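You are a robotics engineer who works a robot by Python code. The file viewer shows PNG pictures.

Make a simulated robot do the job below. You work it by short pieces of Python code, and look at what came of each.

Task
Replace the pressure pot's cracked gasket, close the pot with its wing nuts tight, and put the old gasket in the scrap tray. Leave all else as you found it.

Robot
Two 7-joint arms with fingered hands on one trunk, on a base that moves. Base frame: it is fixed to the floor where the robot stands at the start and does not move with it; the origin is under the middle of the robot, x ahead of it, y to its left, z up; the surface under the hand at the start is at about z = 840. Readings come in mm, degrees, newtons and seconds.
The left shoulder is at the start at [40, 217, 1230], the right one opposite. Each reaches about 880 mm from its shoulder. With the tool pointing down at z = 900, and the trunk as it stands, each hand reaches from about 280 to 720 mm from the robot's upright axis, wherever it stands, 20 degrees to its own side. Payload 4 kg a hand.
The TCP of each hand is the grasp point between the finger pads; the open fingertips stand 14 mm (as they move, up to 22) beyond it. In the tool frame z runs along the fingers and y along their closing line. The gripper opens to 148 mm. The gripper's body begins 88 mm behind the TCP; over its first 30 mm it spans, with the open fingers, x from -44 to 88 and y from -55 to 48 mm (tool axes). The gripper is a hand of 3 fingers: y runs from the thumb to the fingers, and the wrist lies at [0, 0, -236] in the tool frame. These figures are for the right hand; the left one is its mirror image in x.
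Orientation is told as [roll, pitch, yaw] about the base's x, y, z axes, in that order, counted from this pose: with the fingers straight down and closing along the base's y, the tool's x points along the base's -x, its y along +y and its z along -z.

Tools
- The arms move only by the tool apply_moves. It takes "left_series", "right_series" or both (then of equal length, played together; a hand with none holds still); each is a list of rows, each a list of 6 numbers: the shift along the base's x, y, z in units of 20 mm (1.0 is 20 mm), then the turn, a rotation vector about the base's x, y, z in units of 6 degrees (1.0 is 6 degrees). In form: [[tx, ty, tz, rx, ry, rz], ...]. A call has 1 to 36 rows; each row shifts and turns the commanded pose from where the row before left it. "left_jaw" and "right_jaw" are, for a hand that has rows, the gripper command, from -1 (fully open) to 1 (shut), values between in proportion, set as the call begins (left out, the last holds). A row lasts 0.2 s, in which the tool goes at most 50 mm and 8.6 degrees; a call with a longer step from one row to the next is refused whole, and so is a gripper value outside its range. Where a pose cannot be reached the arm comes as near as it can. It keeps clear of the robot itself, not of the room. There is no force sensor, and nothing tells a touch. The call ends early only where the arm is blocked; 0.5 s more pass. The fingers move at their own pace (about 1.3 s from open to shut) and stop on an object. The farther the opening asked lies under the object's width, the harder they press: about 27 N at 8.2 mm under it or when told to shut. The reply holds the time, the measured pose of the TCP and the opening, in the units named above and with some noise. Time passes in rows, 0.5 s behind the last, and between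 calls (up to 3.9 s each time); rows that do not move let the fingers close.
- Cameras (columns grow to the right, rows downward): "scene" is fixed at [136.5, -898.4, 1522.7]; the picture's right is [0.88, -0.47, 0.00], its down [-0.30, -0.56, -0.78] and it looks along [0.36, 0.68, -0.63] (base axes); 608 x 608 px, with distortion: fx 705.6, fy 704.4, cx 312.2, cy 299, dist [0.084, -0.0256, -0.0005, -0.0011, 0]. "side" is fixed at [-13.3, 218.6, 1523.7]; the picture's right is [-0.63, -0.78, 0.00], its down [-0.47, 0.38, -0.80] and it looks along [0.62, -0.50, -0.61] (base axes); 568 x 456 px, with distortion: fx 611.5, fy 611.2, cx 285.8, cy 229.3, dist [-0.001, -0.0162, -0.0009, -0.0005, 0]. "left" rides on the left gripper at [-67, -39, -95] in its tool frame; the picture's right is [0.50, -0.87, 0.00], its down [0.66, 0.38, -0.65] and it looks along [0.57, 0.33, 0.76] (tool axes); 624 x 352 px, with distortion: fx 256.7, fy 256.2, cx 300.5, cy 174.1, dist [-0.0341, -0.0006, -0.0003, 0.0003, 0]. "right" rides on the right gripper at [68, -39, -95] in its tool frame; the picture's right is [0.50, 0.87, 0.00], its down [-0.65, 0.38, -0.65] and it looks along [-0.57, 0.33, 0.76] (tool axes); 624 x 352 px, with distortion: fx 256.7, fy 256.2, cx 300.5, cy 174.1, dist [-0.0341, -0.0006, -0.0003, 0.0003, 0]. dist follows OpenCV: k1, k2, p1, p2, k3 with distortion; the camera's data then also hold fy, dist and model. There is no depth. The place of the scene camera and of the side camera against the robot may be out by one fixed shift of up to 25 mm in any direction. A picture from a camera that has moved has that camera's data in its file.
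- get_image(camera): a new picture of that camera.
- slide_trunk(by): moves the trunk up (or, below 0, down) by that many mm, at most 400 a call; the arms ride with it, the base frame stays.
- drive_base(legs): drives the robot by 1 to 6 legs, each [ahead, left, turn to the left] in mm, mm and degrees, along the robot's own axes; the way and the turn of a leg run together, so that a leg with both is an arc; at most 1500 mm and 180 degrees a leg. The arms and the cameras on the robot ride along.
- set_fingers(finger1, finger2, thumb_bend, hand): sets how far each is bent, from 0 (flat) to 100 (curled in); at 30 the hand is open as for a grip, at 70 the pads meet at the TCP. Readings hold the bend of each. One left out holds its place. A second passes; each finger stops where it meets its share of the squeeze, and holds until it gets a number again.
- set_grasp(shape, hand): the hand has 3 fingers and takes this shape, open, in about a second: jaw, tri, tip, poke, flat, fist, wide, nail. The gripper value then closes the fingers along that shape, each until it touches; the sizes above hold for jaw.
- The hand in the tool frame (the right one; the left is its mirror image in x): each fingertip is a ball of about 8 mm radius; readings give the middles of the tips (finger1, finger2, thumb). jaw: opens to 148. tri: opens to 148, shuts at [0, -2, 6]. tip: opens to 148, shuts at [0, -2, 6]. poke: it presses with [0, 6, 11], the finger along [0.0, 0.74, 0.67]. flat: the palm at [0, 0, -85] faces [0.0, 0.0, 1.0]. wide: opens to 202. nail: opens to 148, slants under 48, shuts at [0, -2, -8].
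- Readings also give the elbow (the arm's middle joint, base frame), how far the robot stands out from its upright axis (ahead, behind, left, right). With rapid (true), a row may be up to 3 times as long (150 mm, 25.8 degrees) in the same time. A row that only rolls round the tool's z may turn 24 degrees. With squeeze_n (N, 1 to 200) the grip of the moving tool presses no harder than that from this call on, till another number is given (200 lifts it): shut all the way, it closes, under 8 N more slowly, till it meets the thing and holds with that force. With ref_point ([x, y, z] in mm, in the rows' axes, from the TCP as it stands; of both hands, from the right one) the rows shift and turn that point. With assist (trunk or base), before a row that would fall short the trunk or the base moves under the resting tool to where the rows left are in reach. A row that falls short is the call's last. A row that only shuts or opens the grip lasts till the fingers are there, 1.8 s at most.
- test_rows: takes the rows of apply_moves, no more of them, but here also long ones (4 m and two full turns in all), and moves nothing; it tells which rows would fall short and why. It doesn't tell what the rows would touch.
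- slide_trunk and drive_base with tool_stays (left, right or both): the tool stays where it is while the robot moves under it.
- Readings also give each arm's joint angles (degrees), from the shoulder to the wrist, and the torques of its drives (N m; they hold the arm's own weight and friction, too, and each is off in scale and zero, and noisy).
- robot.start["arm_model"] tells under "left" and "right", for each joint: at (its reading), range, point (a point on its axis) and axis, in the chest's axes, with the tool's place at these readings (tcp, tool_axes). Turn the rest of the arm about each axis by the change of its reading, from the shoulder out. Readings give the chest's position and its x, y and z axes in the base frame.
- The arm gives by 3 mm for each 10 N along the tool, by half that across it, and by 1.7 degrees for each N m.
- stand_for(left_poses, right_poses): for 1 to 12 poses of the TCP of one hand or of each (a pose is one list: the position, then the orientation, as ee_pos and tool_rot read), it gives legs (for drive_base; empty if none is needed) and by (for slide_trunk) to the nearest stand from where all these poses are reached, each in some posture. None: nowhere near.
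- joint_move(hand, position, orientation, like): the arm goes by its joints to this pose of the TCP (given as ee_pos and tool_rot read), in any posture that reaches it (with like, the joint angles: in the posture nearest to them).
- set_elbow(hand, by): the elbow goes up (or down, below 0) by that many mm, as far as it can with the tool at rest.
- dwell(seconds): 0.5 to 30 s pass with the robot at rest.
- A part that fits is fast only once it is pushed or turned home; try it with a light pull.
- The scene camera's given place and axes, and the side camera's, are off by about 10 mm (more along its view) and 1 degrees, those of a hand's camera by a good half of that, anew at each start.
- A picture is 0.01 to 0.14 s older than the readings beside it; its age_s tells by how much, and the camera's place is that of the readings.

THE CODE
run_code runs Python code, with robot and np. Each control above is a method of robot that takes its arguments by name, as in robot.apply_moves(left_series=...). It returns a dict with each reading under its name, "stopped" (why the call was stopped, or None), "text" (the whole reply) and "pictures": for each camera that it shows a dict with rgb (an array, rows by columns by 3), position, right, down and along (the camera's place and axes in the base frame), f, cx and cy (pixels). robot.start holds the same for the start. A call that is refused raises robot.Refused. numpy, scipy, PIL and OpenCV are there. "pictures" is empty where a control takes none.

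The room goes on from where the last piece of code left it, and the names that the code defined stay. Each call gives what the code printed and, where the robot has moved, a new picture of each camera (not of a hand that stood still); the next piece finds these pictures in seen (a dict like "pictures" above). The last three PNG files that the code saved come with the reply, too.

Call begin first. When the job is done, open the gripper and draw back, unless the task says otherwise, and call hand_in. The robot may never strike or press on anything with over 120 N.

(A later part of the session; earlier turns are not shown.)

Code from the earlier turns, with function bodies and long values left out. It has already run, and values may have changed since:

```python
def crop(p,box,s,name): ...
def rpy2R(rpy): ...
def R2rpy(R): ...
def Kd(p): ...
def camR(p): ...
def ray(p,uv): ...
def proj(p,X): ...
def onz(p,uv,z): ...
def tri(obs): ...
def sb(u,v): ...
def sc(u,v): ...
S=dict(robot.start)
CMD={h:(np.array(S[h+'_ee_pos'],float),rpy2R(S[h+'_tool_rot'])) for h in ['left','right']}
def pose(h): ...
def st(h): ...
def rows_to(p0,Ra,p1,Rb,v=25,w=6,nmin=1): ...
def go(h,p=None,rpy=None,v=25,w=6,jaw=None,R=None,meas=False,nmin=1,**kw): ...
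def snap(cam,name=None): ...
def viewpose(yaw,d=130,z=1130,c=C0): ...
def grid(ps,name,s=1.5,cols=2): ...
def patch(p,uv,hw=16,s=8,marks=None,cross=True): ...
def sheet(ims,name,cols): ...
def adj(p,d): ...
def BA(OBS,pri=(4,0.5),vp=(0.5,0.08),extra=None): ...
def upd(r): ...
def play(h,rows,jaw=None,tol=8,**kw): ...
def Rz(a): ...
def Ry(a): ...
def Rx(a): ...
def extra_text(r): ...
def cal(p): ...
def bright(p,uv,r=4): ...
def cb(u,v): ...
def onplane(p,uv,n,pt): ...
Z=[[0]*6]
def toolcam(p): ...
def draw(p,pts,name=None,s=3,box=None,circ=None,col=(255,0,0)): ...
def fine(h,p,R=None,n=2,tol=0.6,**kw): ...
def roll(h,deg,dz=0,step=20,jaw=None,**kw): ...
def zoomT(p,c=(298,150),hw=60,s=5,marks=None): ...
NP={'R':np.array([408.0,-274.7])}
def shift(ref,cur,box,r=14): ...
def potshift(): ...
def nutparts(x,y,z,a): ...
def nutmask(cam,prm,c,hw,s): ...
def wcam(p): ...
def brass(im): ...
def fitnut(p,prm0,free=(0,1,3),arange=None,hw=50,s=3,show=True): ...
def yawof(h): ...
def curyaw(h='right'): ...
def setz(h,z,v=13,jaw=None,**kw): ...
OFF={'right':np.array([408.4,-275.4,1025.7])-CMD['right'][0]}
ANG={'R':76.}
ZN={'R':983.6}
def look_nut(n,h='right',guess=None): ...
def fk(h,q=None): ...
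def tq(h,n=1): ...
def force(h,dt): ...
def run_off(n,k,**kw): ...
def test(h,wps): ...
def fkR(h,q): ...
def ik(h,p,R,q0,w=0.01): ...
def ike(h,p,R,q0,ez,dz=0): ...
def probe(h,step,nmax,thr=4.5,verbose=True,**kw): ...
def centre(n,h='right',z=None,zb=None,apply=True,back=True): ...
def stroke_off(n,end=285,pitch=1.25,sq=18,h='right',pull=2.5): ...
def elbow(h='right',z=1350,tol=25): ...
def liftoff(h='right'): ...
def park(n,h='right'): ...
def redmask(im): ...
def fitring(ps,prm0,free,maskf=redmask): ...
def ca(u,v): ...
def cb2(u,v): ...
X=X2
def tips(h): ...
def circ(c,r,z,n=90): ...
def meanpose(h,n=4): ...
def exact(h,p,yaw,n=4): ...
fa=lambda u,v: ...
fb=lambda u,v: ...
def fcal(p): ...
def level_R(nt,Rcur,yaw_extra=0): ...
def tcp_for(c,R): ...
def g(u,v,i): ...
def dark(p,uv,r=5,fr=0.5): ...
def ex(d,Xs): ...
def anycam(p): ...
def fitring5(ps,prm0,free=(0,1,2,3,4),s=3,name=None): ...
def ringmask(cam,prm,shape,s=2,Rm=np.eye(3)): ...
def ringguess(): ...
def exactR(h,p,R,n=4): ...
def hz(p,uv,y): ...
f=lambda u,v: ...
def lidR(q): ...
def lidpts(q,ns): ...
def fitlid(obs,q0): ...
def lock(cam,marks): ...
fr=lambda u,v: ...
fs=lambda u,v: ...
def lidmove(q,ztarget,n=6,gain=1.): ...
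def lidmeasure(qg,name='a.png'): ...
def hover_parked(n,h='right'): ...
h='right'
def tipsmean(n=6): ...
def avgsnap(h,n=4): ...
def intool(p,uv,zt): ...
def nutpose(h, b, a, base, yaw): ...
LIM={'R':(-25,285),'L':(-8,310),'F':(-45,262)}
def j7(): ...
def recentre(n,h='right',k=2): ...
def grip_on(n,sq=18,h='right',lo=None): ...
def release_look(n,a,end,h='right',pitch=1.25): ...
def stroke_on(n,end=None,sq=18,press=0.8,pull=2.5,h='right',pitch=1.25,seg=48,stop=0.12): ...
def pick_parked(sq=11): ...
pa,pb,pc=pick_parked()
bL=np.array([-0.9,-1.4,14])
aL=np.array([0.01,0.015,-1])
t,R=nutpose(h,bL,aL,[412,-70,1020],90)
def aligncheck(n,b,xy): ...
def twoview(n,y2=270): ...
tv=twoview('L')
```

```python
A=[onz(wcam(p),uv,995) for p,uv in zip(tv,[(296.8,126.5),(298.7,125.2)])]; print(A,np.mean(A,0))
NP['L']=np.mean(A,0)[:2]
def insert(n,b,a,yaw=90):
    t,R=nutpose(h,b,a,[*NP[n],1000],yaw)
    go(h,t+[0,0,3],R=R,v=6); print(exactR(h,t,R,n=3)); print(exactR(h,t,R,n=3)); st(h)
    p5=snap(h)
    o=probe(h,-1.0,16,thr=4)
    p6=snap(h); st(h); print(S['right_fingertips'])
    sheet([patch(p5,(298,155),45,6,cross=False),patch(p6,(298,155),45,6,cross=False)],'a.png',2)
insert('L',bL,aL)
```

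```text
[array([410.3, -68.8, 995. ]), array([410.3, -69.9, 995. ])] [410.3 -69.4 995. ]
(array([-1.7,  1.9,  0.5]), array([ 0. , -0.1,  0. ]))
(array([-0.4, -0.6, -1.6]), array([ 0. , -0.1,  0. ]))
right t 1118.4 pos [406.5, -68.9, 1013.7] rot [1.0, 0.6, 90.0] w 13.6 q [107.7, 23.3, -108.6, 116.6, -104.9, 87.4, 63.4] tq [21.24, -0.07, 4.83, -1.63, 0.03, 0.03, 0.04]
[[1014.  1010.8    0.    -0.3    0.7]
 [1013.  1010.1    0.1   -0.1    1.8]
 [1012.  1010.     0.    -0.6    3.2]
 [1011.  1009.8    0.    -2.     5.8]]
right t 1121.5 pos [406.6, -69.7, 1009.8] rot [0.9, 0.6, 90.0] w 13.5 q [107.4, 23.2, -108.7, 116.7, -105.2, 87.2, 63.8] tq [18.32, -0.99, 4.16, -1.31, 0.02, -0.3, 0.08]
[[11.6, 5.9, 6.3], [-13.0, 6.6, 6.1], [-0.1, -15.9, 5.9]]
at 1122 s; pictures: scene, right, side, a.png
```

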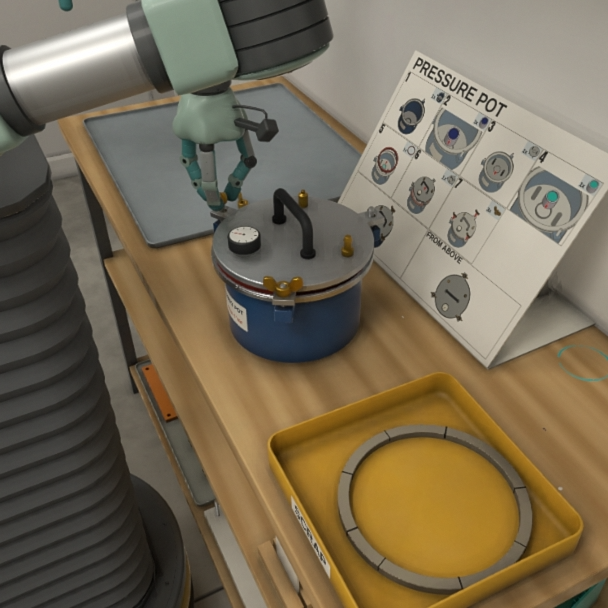

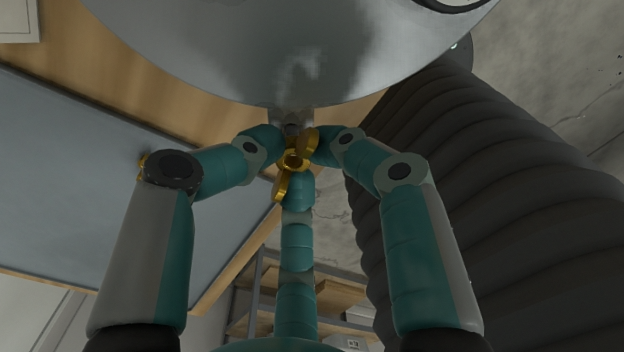

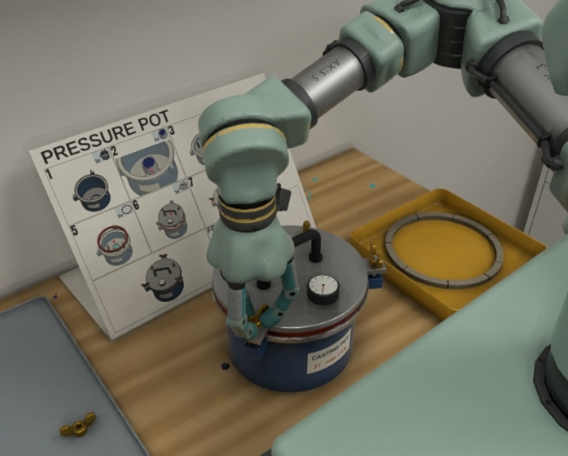

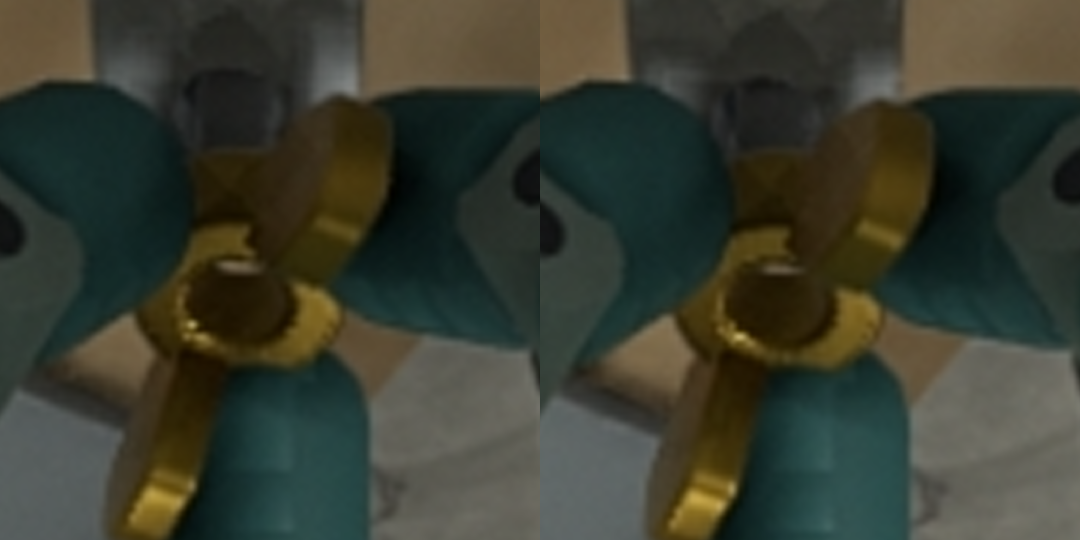

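```python
def settle(h,xy,tol=0.5,nmax=8,gain=0.5):
    for i in range(nmax):
        m=meanpose(h,3); e=np.array(xy)-m[:2]
        if np.linalg.norm(e)<tol: break
        play(h,[[gain*e[0]/20,gain*e[1]/20,0,0,0,0]])
    print('settled',i,m,e); return m
t,R=nutpose(h,bL,aL,[*NP['L'],1000],90); print(t)
play(h,[[0,0,0.25,0,0,0],[0]*6])
settle(h,t[:2])
p5=snap(h)
o=probe(h,-1.0,16,thr=4)
p6=snap(h); st(h); print(S['right_fingertips'])
sheet([patch(p5,(298,155),45,6,cross=False),patch(p6,(298,155),45,6,cross=False)],'a.png',2)
```

```text
[ 409.1  -70.1 1014. ]
settled 2 [ 408.9  -70.5 1014.     1.     0.6   90. ] [0.2 0.4]
[[1014.  1012.9   -0.1   -0.8    2.1]
 [1013.  1010.1    0.8   -0.6    1. ]
 [1012.  1010.2    0.9   -2.1    3.9]
 [1011.  1010.1    0.8   -2.8    4.7]]
right t 1130.9 pos [409.9, -69.8, 1010.1] rot [1.0, 0.7, 90.0] w 13.6 q [107.3, 23.3, -108.8, 116.3, -105.3, 87.2, 63.3] tq [19.12, -1.25, 4.56, -1.22, 0.14, -0.41, 0.09]
[[10.8, 5.7, 6.5], [-13.0, 6.6, 6.1], [-0.1, -15.9, 5.9]]
at 1131 s; pictures: scene, side, a.png
```

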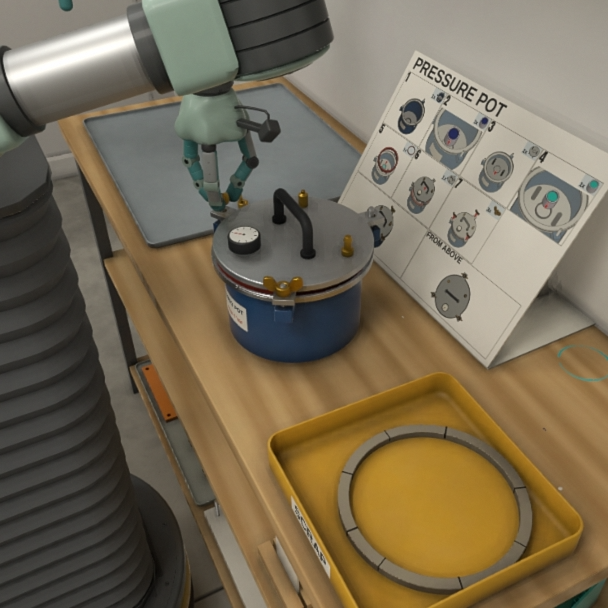

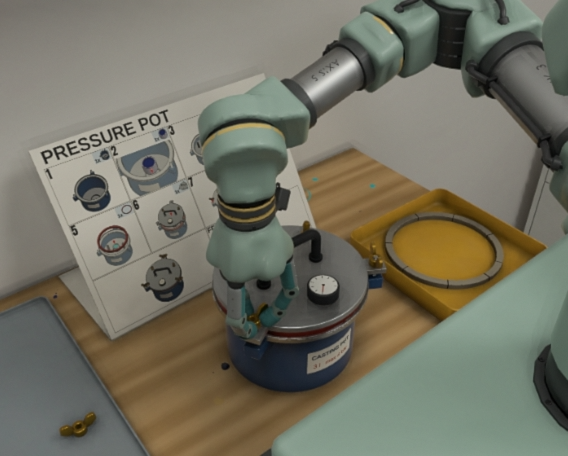

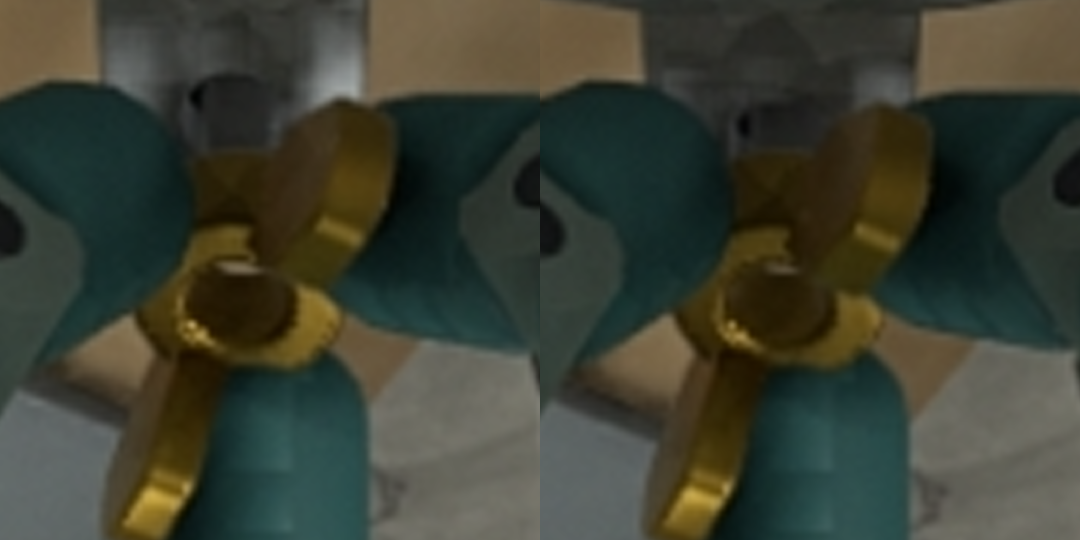

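```python
def search(h='right',zdrop=1008.6,radii=(1.3,2.2),a0=205):
    c=CMD[h][0].copy()
    for r in radii:
        for k in range(8):
            a=np.radians(a0+45*k); tgt=c+[r*np.cos(a),r*np.sin(a),0]; d=tgt-CMD[h][0]
            play(h,[[d[0]/20,d[1]/20,0,0,0,0]]); print(r,k,S[h+'_ee_pos'])
            if S[h+'_ee_pos'][2]<zdrop: return True
    return False
ok=search(); print(ok)
p6=snap(h); st(h); print(S['right_fingertips'])
sheet([patch(p6,(298,155),45,6,cross=False)],'a.png',1)
```

```text
1.3 0 [409.1, -70.8, 1007.6]
True
right t 1131.4 pos [409.1, -70.8, 1007.6] rot [0.9, 0.7, 90.0] w 13.6 q [107.2, 23.3, -108.9, 116.6, -105.5, 87.1, 63.6] tq [19.42, -0.51, 5.29, -0.46, 0.61, -0.35, 0.06]
[[10.8, 5.7, 6.5], [-13.0, 6.6, 6.1], [-0.1, -15.9, 5.9]]
at 1131 s; pictures: scene, side, a.png
```

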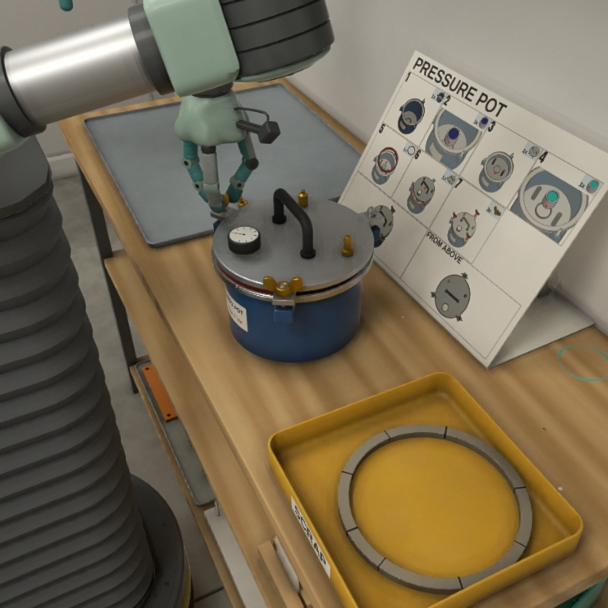

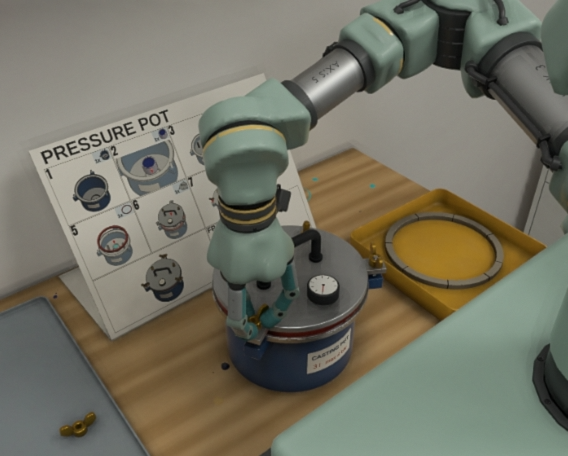

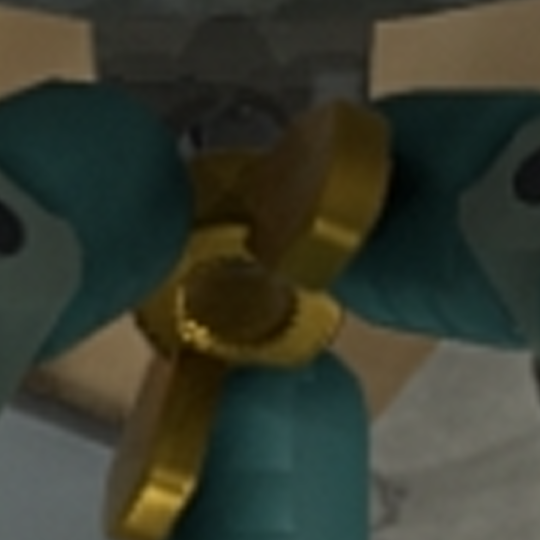

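```python
o=probe(h,-1.0,9,thr=4.5)
p6=snap(h); st(h); print(S['right_fingertips'])
sheet([patch(p6,(298,155),45,6,cross=False)],'a.png',1)
```

```text
[[1009.  1006.1   -1.1   -0.5    1. ]
 [1008.  1005.9   -1.3   -0.6    0.9]
 [1007.  1005.7    0.5   -0.2    0.6]
 [1006.  1005.5    1.    -0.3    1.5]
 [1005.  1004.1    0.7    0.5    0.9]
 [1004.  1000.3    1.5    1.    -0.3]
 [1003.  1000.2    1.1   -0.2    1.7]
 [1002.  1000.     1.    -1.5    4.3]
 [1001.  1000.9    2.1   -1.     6.3]]
right t 1136.1 pos [410.0, -70.2, 1000.9] rot [0.6, 0.5, 89.9] w 13.7 q [106.4, 23.4, -109.2, 116.9, -106.7, 86.4, 64.5] tq [16.91, -0.88, 3.74, 0.5, 1.1, -0.46, 0.06]
[[10.8, 5.7, 6.5], [-11.8, 7.4, 5.7], [-0.1, -15.9, 5.9]]
at 1136 s; pictures: scene, right, side, a.png
```

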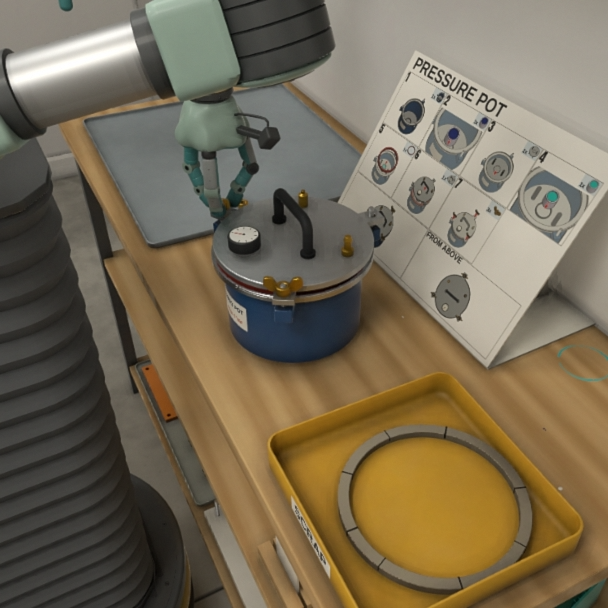

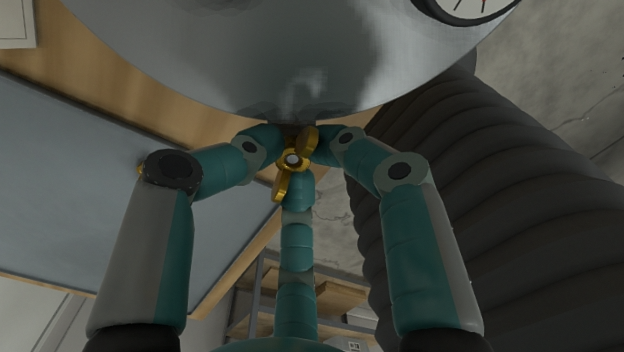

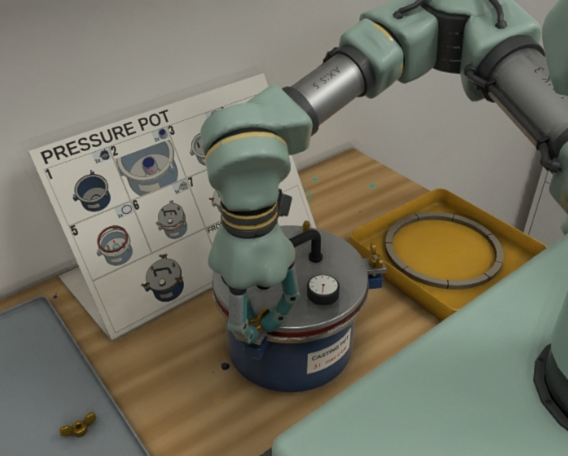

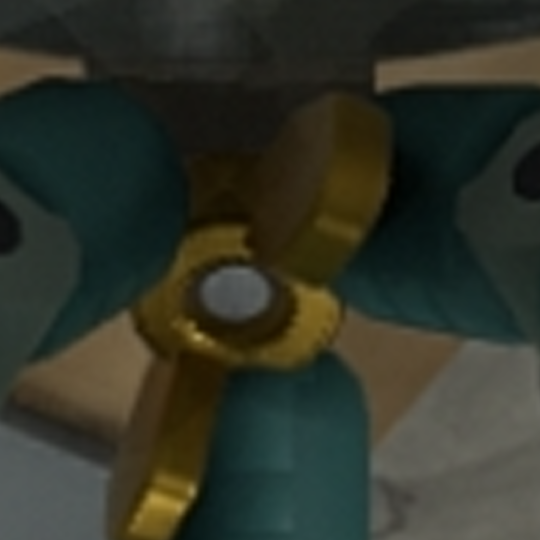

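```python
def letgo(n):
    play(h,[[0,0,2.0/20,0,0,0]])
    play(h,Z,jaw=0.6); play(h,[[0,0,0.15,0,0,0]]); play(h,Z,jaw=0.4)
    play(h,[[0,0,0.4,0,0,0]]*3)
    go(h,[*NP[n],1031],[0,0,90],v=10); exact(h,[*NP[n],1028],90,n=3); settle(h,NP[n],tol=.8,nmax=3)
    ZN[n]=986.75; q,q2,sc_,im,p=look_nut(n); ANG[n]=q[3]; print('nut',q,q2[2],sc_); return im
NP['L']=np.array([410.8,-69.5])
im=letgo('L'); elbow(h,1350)
ims=stroke_on('L',pull=3); sheet([im]+ims,'a.png',4); potshift()
```

```text
settled 2 [ 410.   -70.1 1028.1   -0.1    0.    90. ] [0.8 0.6]
nut [410.4 -69.  986.8  94.6] 987.6522790193558 0.4902896500257857
start 274.58238284572093 w 14.9 z 998.2 e [ 0.3 -0.5]
[[226.6 178.6 130.6  82.6  34.6  -8. ]
 [  3.    7.    6.    8.    7.    9. ]
 [ -0.4   1.3   0.5  -0.4  -0.3  -2.3]
 [ 14.6  14.6  14.6  14.5  14.1  13.7]
 [999.1 998.8 999.2 997.8 998.7 998.5]]
pull Fz -4.3 dz -0.5
L on 281 fit [410.9 -69.3 986.8  -6. ] z 987.0 sc 0.59 [410.0, -69.5, 1028.7] elbow 1320.6
pot px: side label [0.2 0.2 1. ] side lugL [ 0.4 -0.4  0.9] scene label [-0.1  0.1  1. ]
at 1169 s; pictures: scene, right, side, a.png
```

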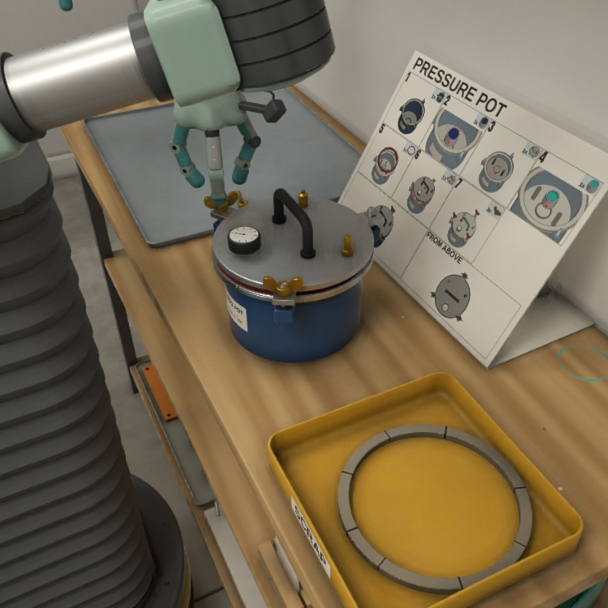

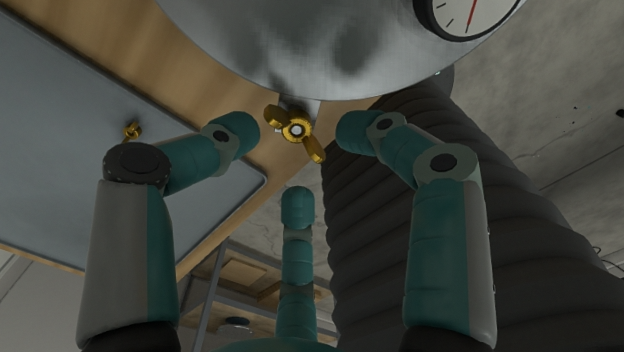

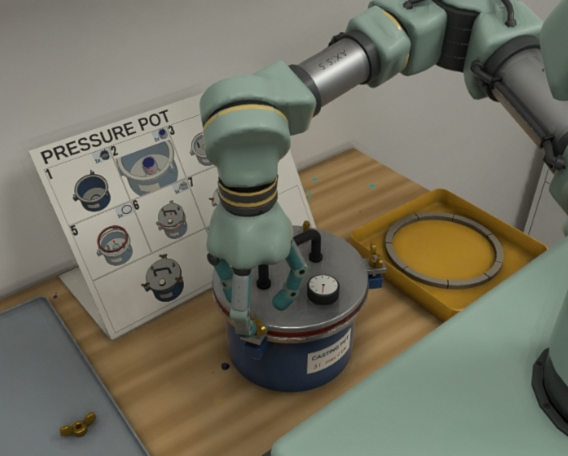

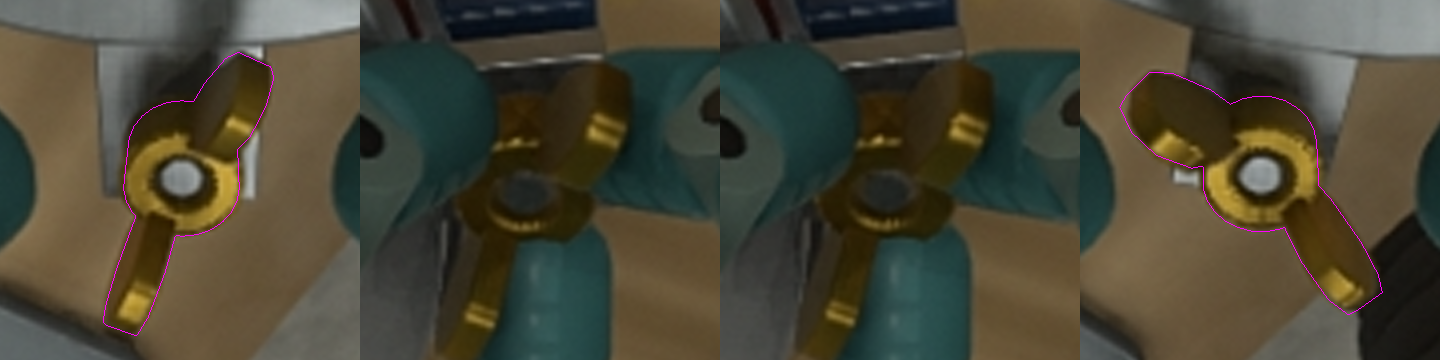

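```python
ims=[]
for i in range(3):
    elbow(h,1350); ims+=stroke_on('L',pull=0,press=0,seg=64,stop=0.14)[1:]
sheet(ims,'a.png',3); potshift()
```

```text
start 174.04342386316495 w 14.7 z 1000.3 e [1.5 0.2]
[[110.   46.   -8. ]
 [  2.5   2.5   6.5]
 [  1.2  -5.5  -3.6]
 [ 15.7  15.5  15.4]
 [998.2 999.6 999.3]]
L on 467 fit [410.4 -69.7 985.8 -12.2] z 985.3 sc 0.50 [411.5, -71.0, 1029.4] elbow 1339.4
start 167.78885541901377 w 18.6 z 997.7 e [-0.9  1.1]
[[103.8  39.8  -8. ]
 [ -0.5   0.5   4.5]
 [ -0.5   1.8  -1.3]
 [ 18.   17.9  18.2]
 [996.7 996.7 997.5]]
L on 637 fit [410.6 -68.8 985.1  -2.1] z 986.3 sc 0.65 [410.2, -67.8, 1026.8] elbow 1330.9
start 177.86561834978585 w 14.0 z 998.9 e [-0.8 -1.8]
[[113.9  49.9  -8. ]
 [  2.    6.    6. ]
 [ -4.1  -6.4  -8.2]
 [ 13.   13.   12.9]
 [998.8 998.9 998.3]]
L on 819 fit [410.3 -68.7 984.5  -4.6] z 986.0 sc 0.62 [409.5, -69.8, 1029.0] elbow 1321.3
pot px: side label [0.1 0.1 1. ] side lugL [ 0.4 -0.4  0.9] scene label [-0.1  0.1  1. ]
at 1219 s; pictures: scene, side, a.png
```

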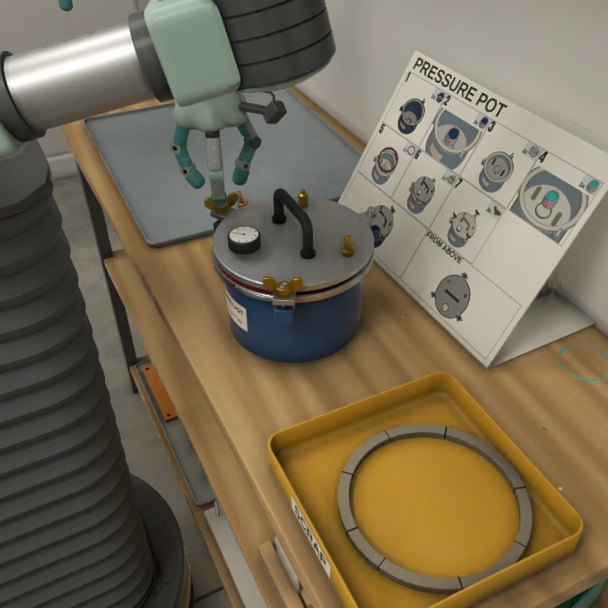

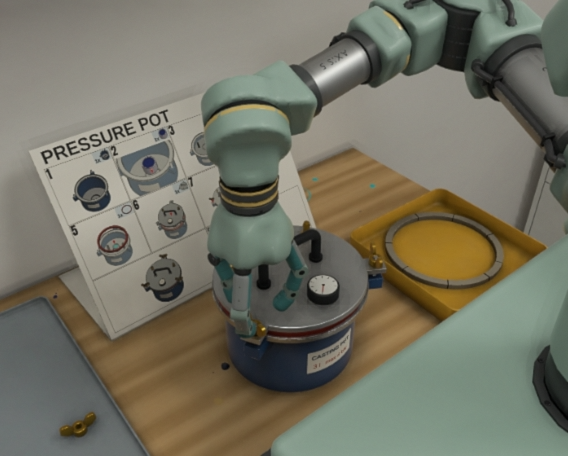

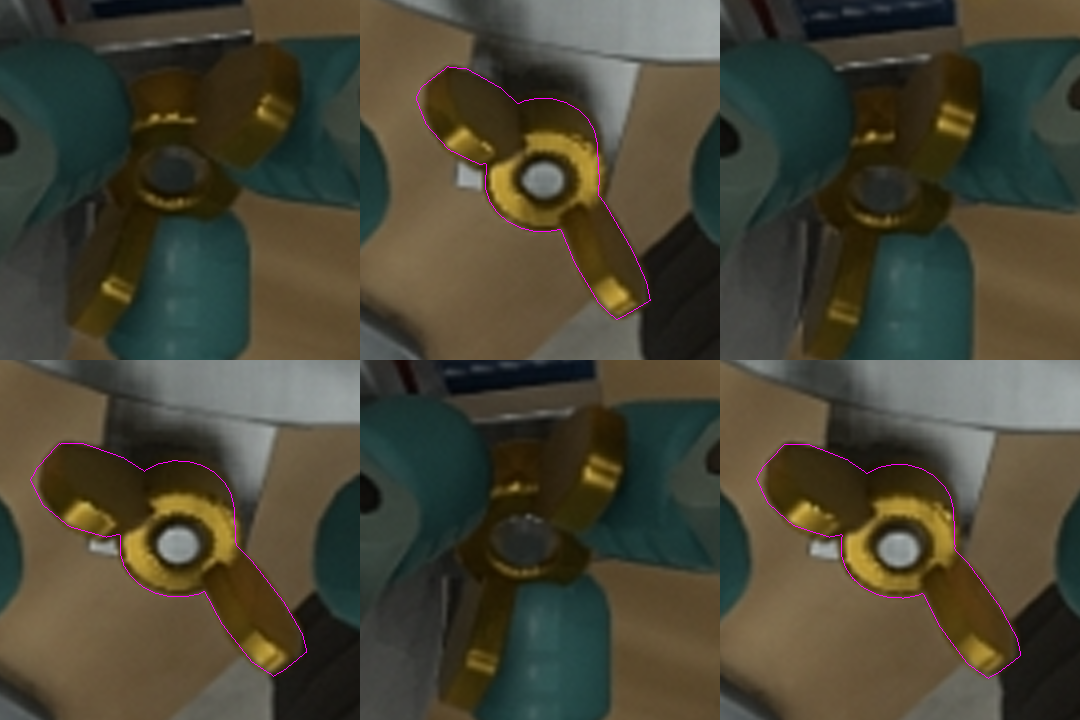

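```python
go(h,[411,-70,1085],[0,0,90],v=15)
ims=hover_parked('F'); st(h); print(OFF)
sheet(ims,'a.png',3)
```

```text
[387.6, -94.3, 1219.4]
  view [518.1 139.2 843.5  87.9] 0.46126508565931107 [518.8 138.3 888. ]
  view [518.9 136.7 843.5  88.6] 0.3558615388658703 [517.8 138.9 888. ]
offset [ 0.2 -0.7] height error 3.0 ang 87.87666332896308
left over [-0.5 -0.7] 1.4777843822585481
right t 1236.0 pos [518.9, 138.4, 889.4] rot [0.3, 0.2, 88.1] w 43.2 q [90.6, -15.7, -117.1, 54.1, -95.9, 81.3, 45.0] tq [23.9, -0.28, 3.7, -2.11, 0.0, -0.04, 0.01]
{'right': array([-1.3,  0.3, -2.8])}
at 1236 s; pictures: scene, right, side, a.png
```

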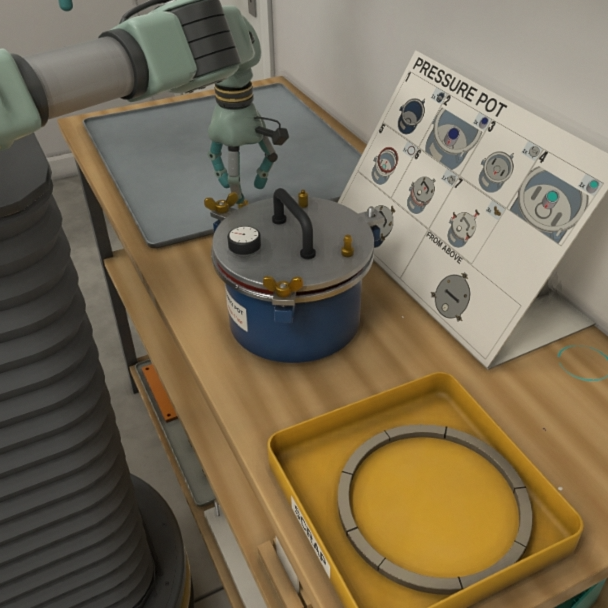

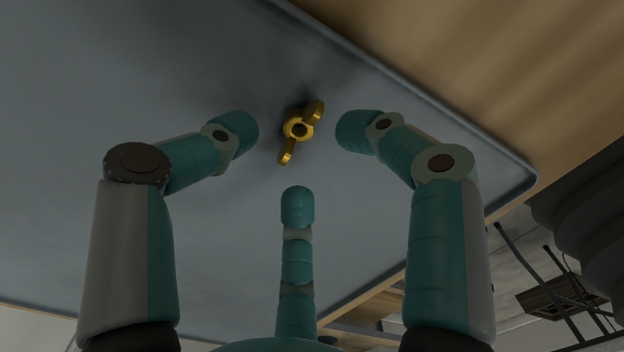

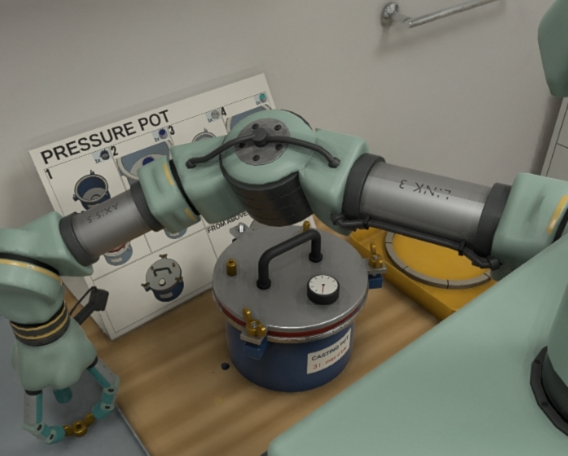

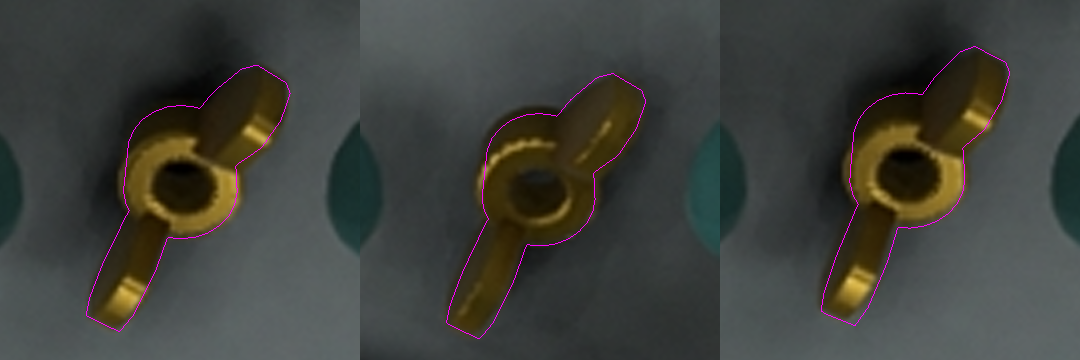

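```python
pa,pb,pc=pick_parked()
sheet([patch(x,(298,158),45,6,cross=False) for x in (pa,pc)],'a.png',2)
```

```text
[[864.8 862.4  -0.3   0.2  -1. ]
 [863.8 862.5  -0.4  -0.1   1.2]
 [862.8 860.9   0.6   0.4   0.1]
 [861.8 860.7  -0.4  -0.5   1.7]
 [860.8 859.   -0.4  -0.5   1.4]
 [859.8 860.4   0.4   0.6   3. ]
 [858.8 860.3  -0.1   0.2   6.2]]
right t 1242.6 pos [518.4, 139.0, 859.5] rot [0.2, 0.1, 88.1] w 43.8 q [87.0, -16.5, -118.2, 51.4, -96.8, 79.2, 44.9] tq [22.88, -0.72, 2.93, -1.83, -0.01, 0.09, 0.02]
14.6 [[13.9, 9.4, 6.9], [-14.4, 8.5, 6.8], [0.2, -16.7, 7.1]] [520.1, 137.9, 860.4]
16.1 [[12.7, 7.6, 6.1], [-11.1, 6.3, 5.0], [0.4, -15.8, 4.5]] [519.9, 137.7, 858.8]
right t 1247.1 pos [518.0, 139.5, 911.2] rot [0.3, 0.2, 88.1] w 15.5 q [93.3, -14.9, -116.1, 56.6, -95.3, 82.6, 45.6] tq [24.2, -0.17, 3.81, -2.72, 0.02, -0.02, 0.04]
(array([[ 13.1,   7.4,   6. ],
       [-10.2,   6.3,   5.5],
       [ -0.3, -16. ,   6.4]]), array([ 1.9, -1.7]), np.float64(14.464763552445747))
at 1248 s; pictures: scene, right, side, a.png
```

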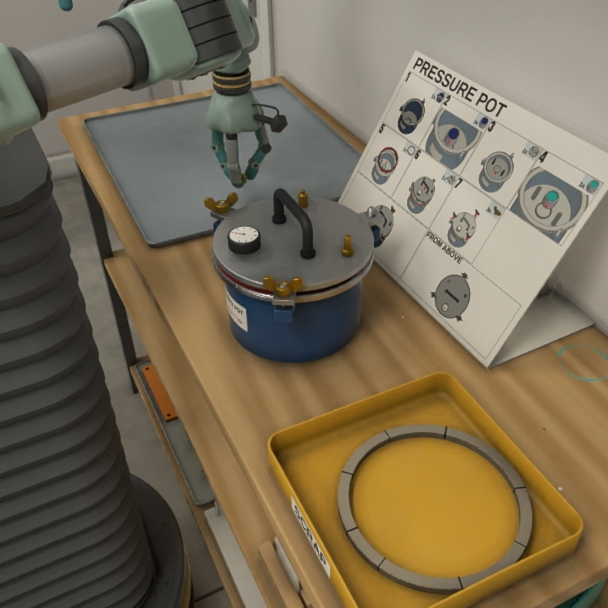

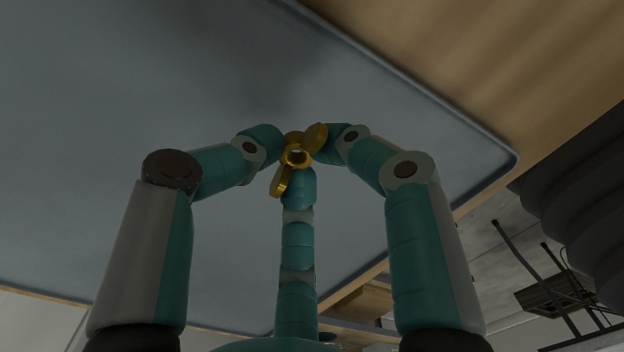

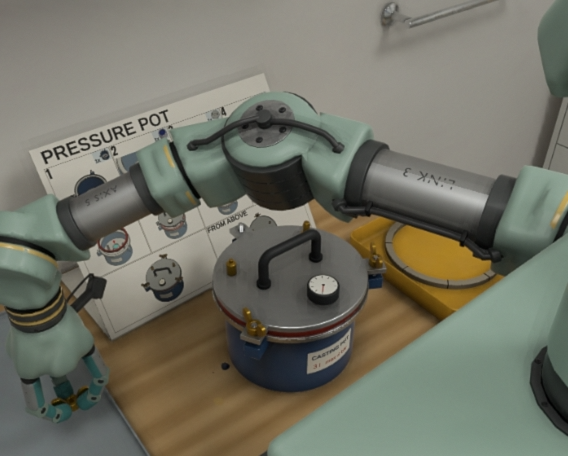

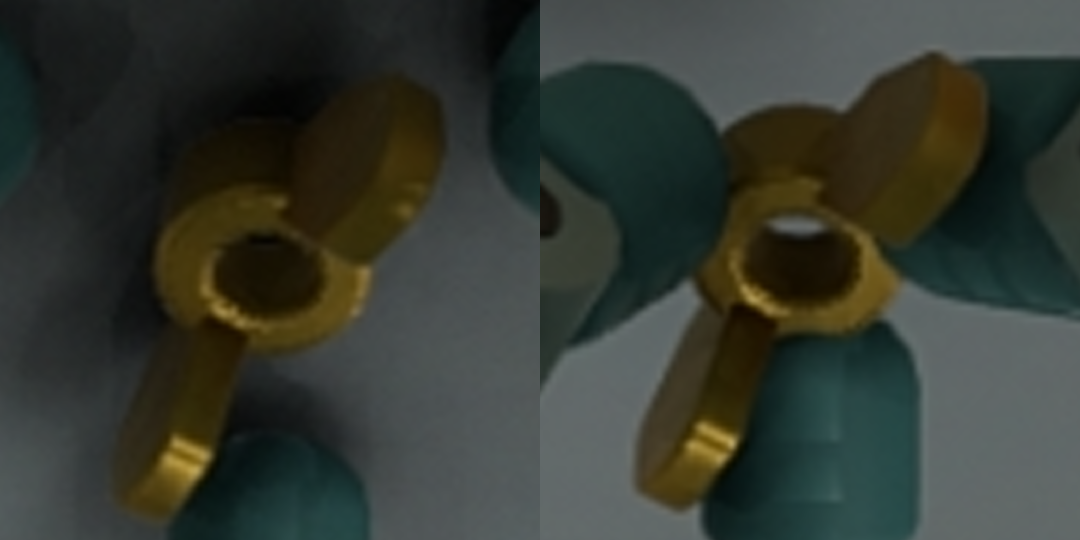

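```python
print('bore top',intool(pc,(296.7,156.8),3.5))
bF=np.array([1.4,-1.6,14.5]); aF=np.array([np.sin(np.radians(3.5)),0,-1])
go(h,[518,138,1080],[0,0,90],v=20)
go(h,[530,-20,1085],[0,0,90],v=20); elbow(h,1370)
go(h,[587,-176,1085],[0,0,80],v=20); elbow(h,1360)
go(h,[587,-176,1037],[0,0,80],v=12); print(exact(h,[587,-176,1034],80,n=3)); st(h); print(S['right_elbow'])
NP['F']=np.array([587.5,-175.8])
tv=twoview('F')
```

```text
bore top [ 2.4 -1.4  3.5]
(array([ 0. , -1.3, -0.1]), array([ 0.2,  0.1, -0.2]))
right t 1257.7 pos [587.9, -177.3, 1035.5] rot [-0.2, -0.2, 79.8] w 15.2 q [109.5, 25.2, -118.5, 76.6, -94.2, 89.6, 27.9] tq [25.26, -0.67, 4.88, -2.87, 0.03, -0.13, 0.09]
[366.9, -348.8, 1331.6]
[ 587.9 -177.1 1035.5   -0.2   -0.2   79.7]
[ 588.  -177.3 1035.6    0.2   -0.5 -100.2]
at 1266 s; pictures: scene, right, side, a.png
```

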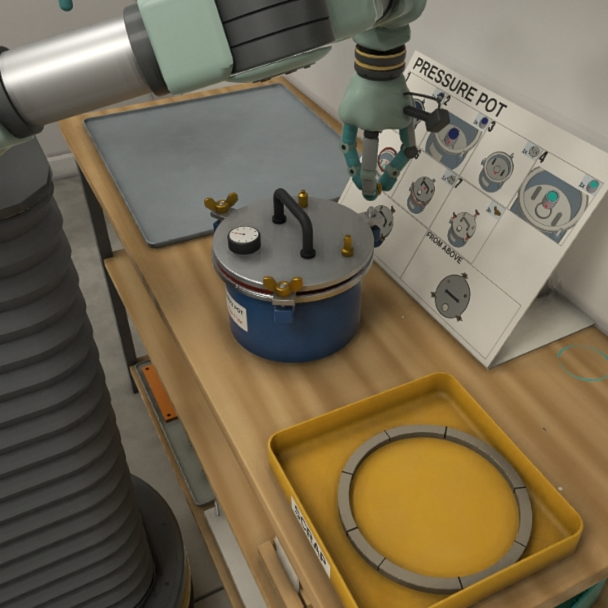

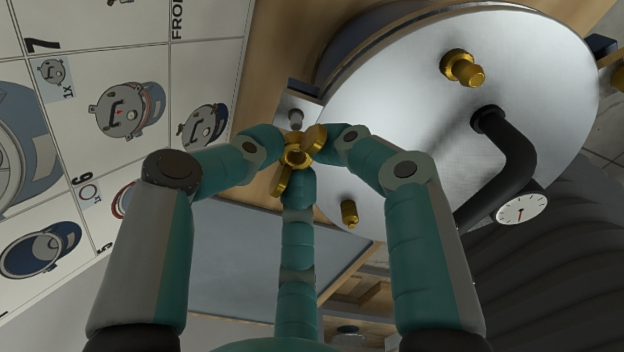

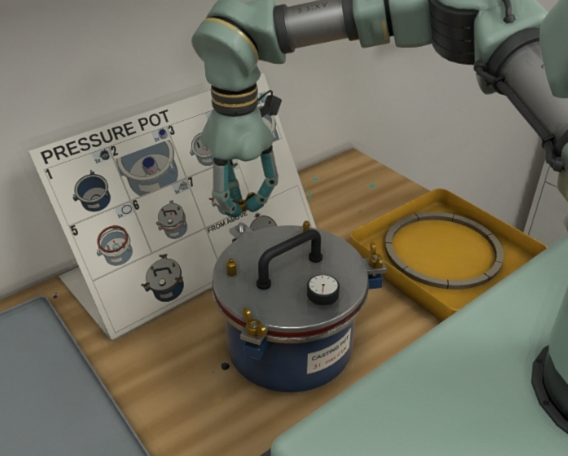

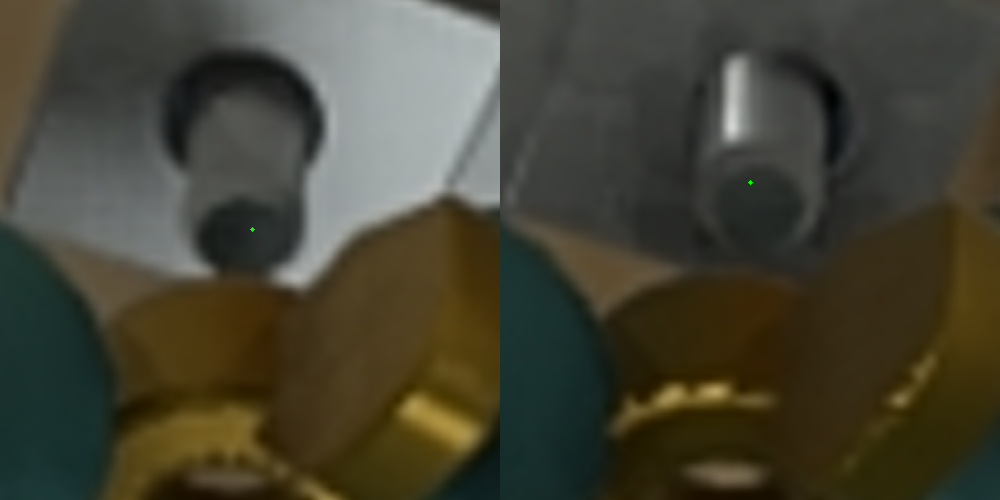

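```python
A=[onz(wcam(p),uv,995) for p,uv in zip(tv,[(297.4,126.6),(298.7,123.3)])]; print(A,np.mean(A,0))
NP['F']=np.mean(A,0)[:2]
t,R=nutpose(h,bF,aF,[*NP['F'],1000],80); print(t)
m=meanpose(h,2); d=t-m[:3]
go(h,CMD[h][0]+d,R=R,v=5); play(h,Z)
settle(h,t[:2]); st(h)
p5=snap(h)
o=probe(h,-1.0,17,thr=4)
p6=snap(h); st(h); print(S['right_fingertips'])
sheet([patch(p5,(298,155),45,6,cross=False),patch(p6,(298,155),45,6,cross=False)],'a.png',2)
```

```text
[array([ 587.8, -175.1,  995. ]), array([ 588.4, -177. ,  995. ])] [ 588.1 -176.1  995. ]
[ 586.9 -173.6 1014.4]
settled 1 [ 586.8 -173.1 1014.9   -0.1    3.6   80.1] [ 0.1 -0.5]
right t 1273.4 pos [586.8, -173.0, 1014.9] rot [-0.1, 3.6, 80.1] w 14.6 q [108.4, 22.4, -120.7, 75.9, -95.6, 89.6, 29.4] tq [25.36, -0.57, 4.51, -2.97, -0.09, 0.02, 0.05]
[[1015.1 1013.1    0.3    0.3   -0.2]
 [1014.1 1012.1    0.    -0.2   -0.2]
 [1013.1 1010.5   -0.2   -0.2   -0. ]
 [1012.1 1010.3    0.2    0.3   -0.2]
 [1011.1 1009.4    0.3    0.3   -0.3]
 [1010.1 1009.5    0.2    0.3   -0.4]
 [1009.1 1006.8   -0.    -0.3   -0.1]
 [1008.1 1006.6    0.3    0.2   -0.7]
 [1007.1 1004.3   -0.2    0.3   -0.8]
 [1006.1 1004.4    0.4    0.5   -0.6]
 [1005.1 1002.2   -0.5   -0.2    0.1]
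 [1004.1 1002.1   -1.    -1.5   -0.7]
 [1003.1 1002.     0.1   -0.6   -0.3]
 [1002.1 1001.8   -1.8   -0.9    2.8]
 [1001.1 1001.6   -3.5   -0.5    5. ]]
right t 1284.9 pos [586.5, -173.0, 1001.6] rot [-0.1, 3.5, 80.1] w 14.3 q [106.8, 22.2, -120.7, 75.5, -96.0, 88.3, 30.1] tq [22.99, -0.21, 4.01, -2.86, -0.57, -0.8, 0.06]
[[12.4, 7.7, 6.0], [-10.0, 6.5, 6.3], [-0.2, -15.5, 4.6]]
at 1285 s; pictures: scene, right, side, a.png
```

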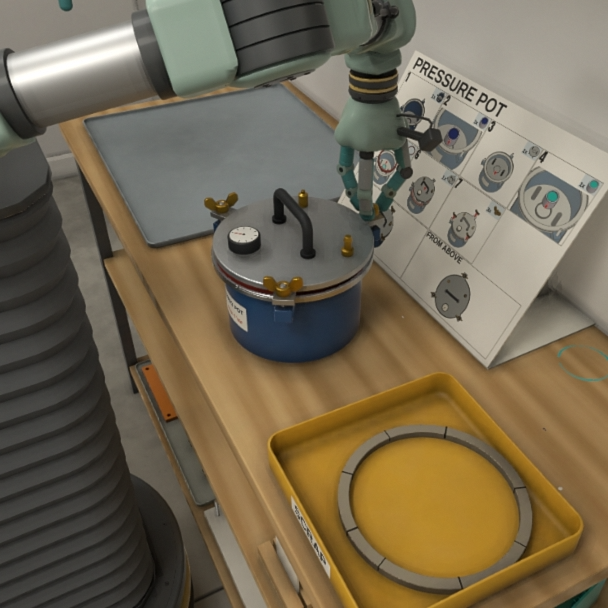

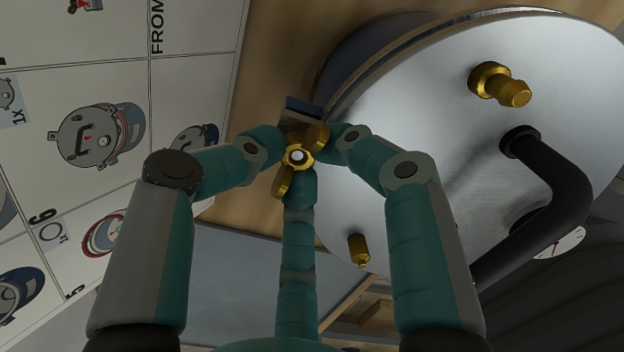

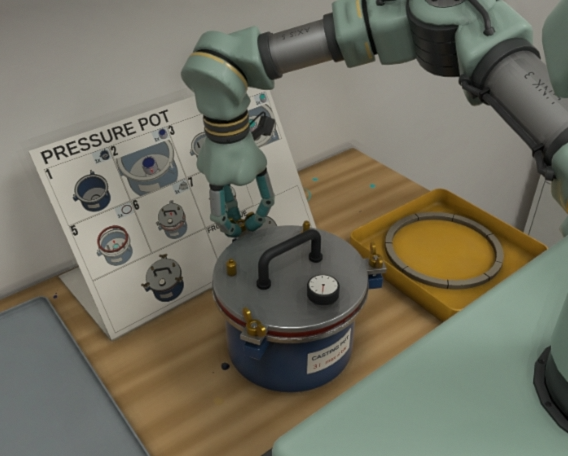

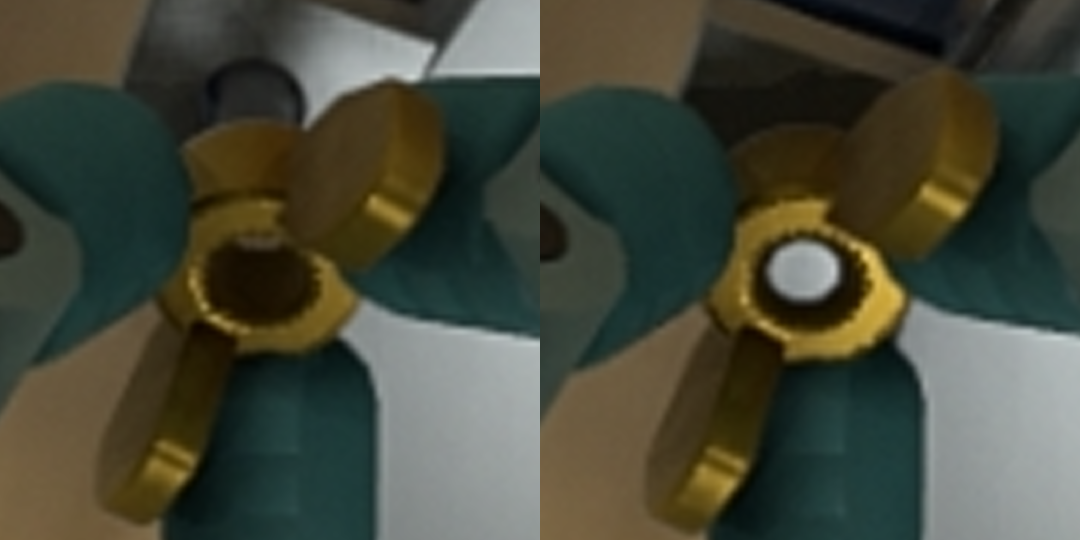

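```python
im=letgo('F'); elbow(h,1350); st(h)
LIM['F']=(-40,264)
ims=stroke_on('F',pull=3,stop=0.15); sheet([im]+ims,'a.png',4); potshift()
```

```text
settled 2 [ 588.9 -174.8 1028.     0.1   -0.3   90. ] [-0.9 -1.3]
nut [ 588.2 -173.4  986.8   78.4] 989.0798418521881 0.5257764819444499
right t 1297.7 pos [588.8, -174.8, 1028.0] rot [0.1, -0.3, 90.0] w 43.9 q [108.9, 25.0, -118.8, 76.1, -93.8, 89.1, 17.6] tq [25.12, -0.32, 4.76, -2.45, -0.08, -0.14, 0.08]
start 258.35667085688266 w 18.1 z 998.3 e [-0.6  1.6]
[[210.4 162.4 114.4  66.4  18.4 -29.6 -40. ]
 [ -1.5   1.5   4.5   3.5   0.5   2.5  -2.5]
 [  1.4   0.   -1.3  -1.4  -2.4  -0.8  -0.9]
 [ 17.   17.1  17.1  16.8  16.7  16.7  16.7]
 [998.4 998.6 998.2 998.1 999.  998.2 998.2]]
pull Fz -5.4 dz 0.9
F on 303 fit [ 588.6 -175.9  986.8  -44.9] z 986.4 sc 0.43 [587.7, -175.4, 1029.2] elbow 1323.2
pot px: side label [0.1 0.2 1. ] side lugL [ 0.3 -0.4  0.9] scene label [-0.1  0.1  1. ]
at 1321 s; pictures: scene, right, side, a.png
```

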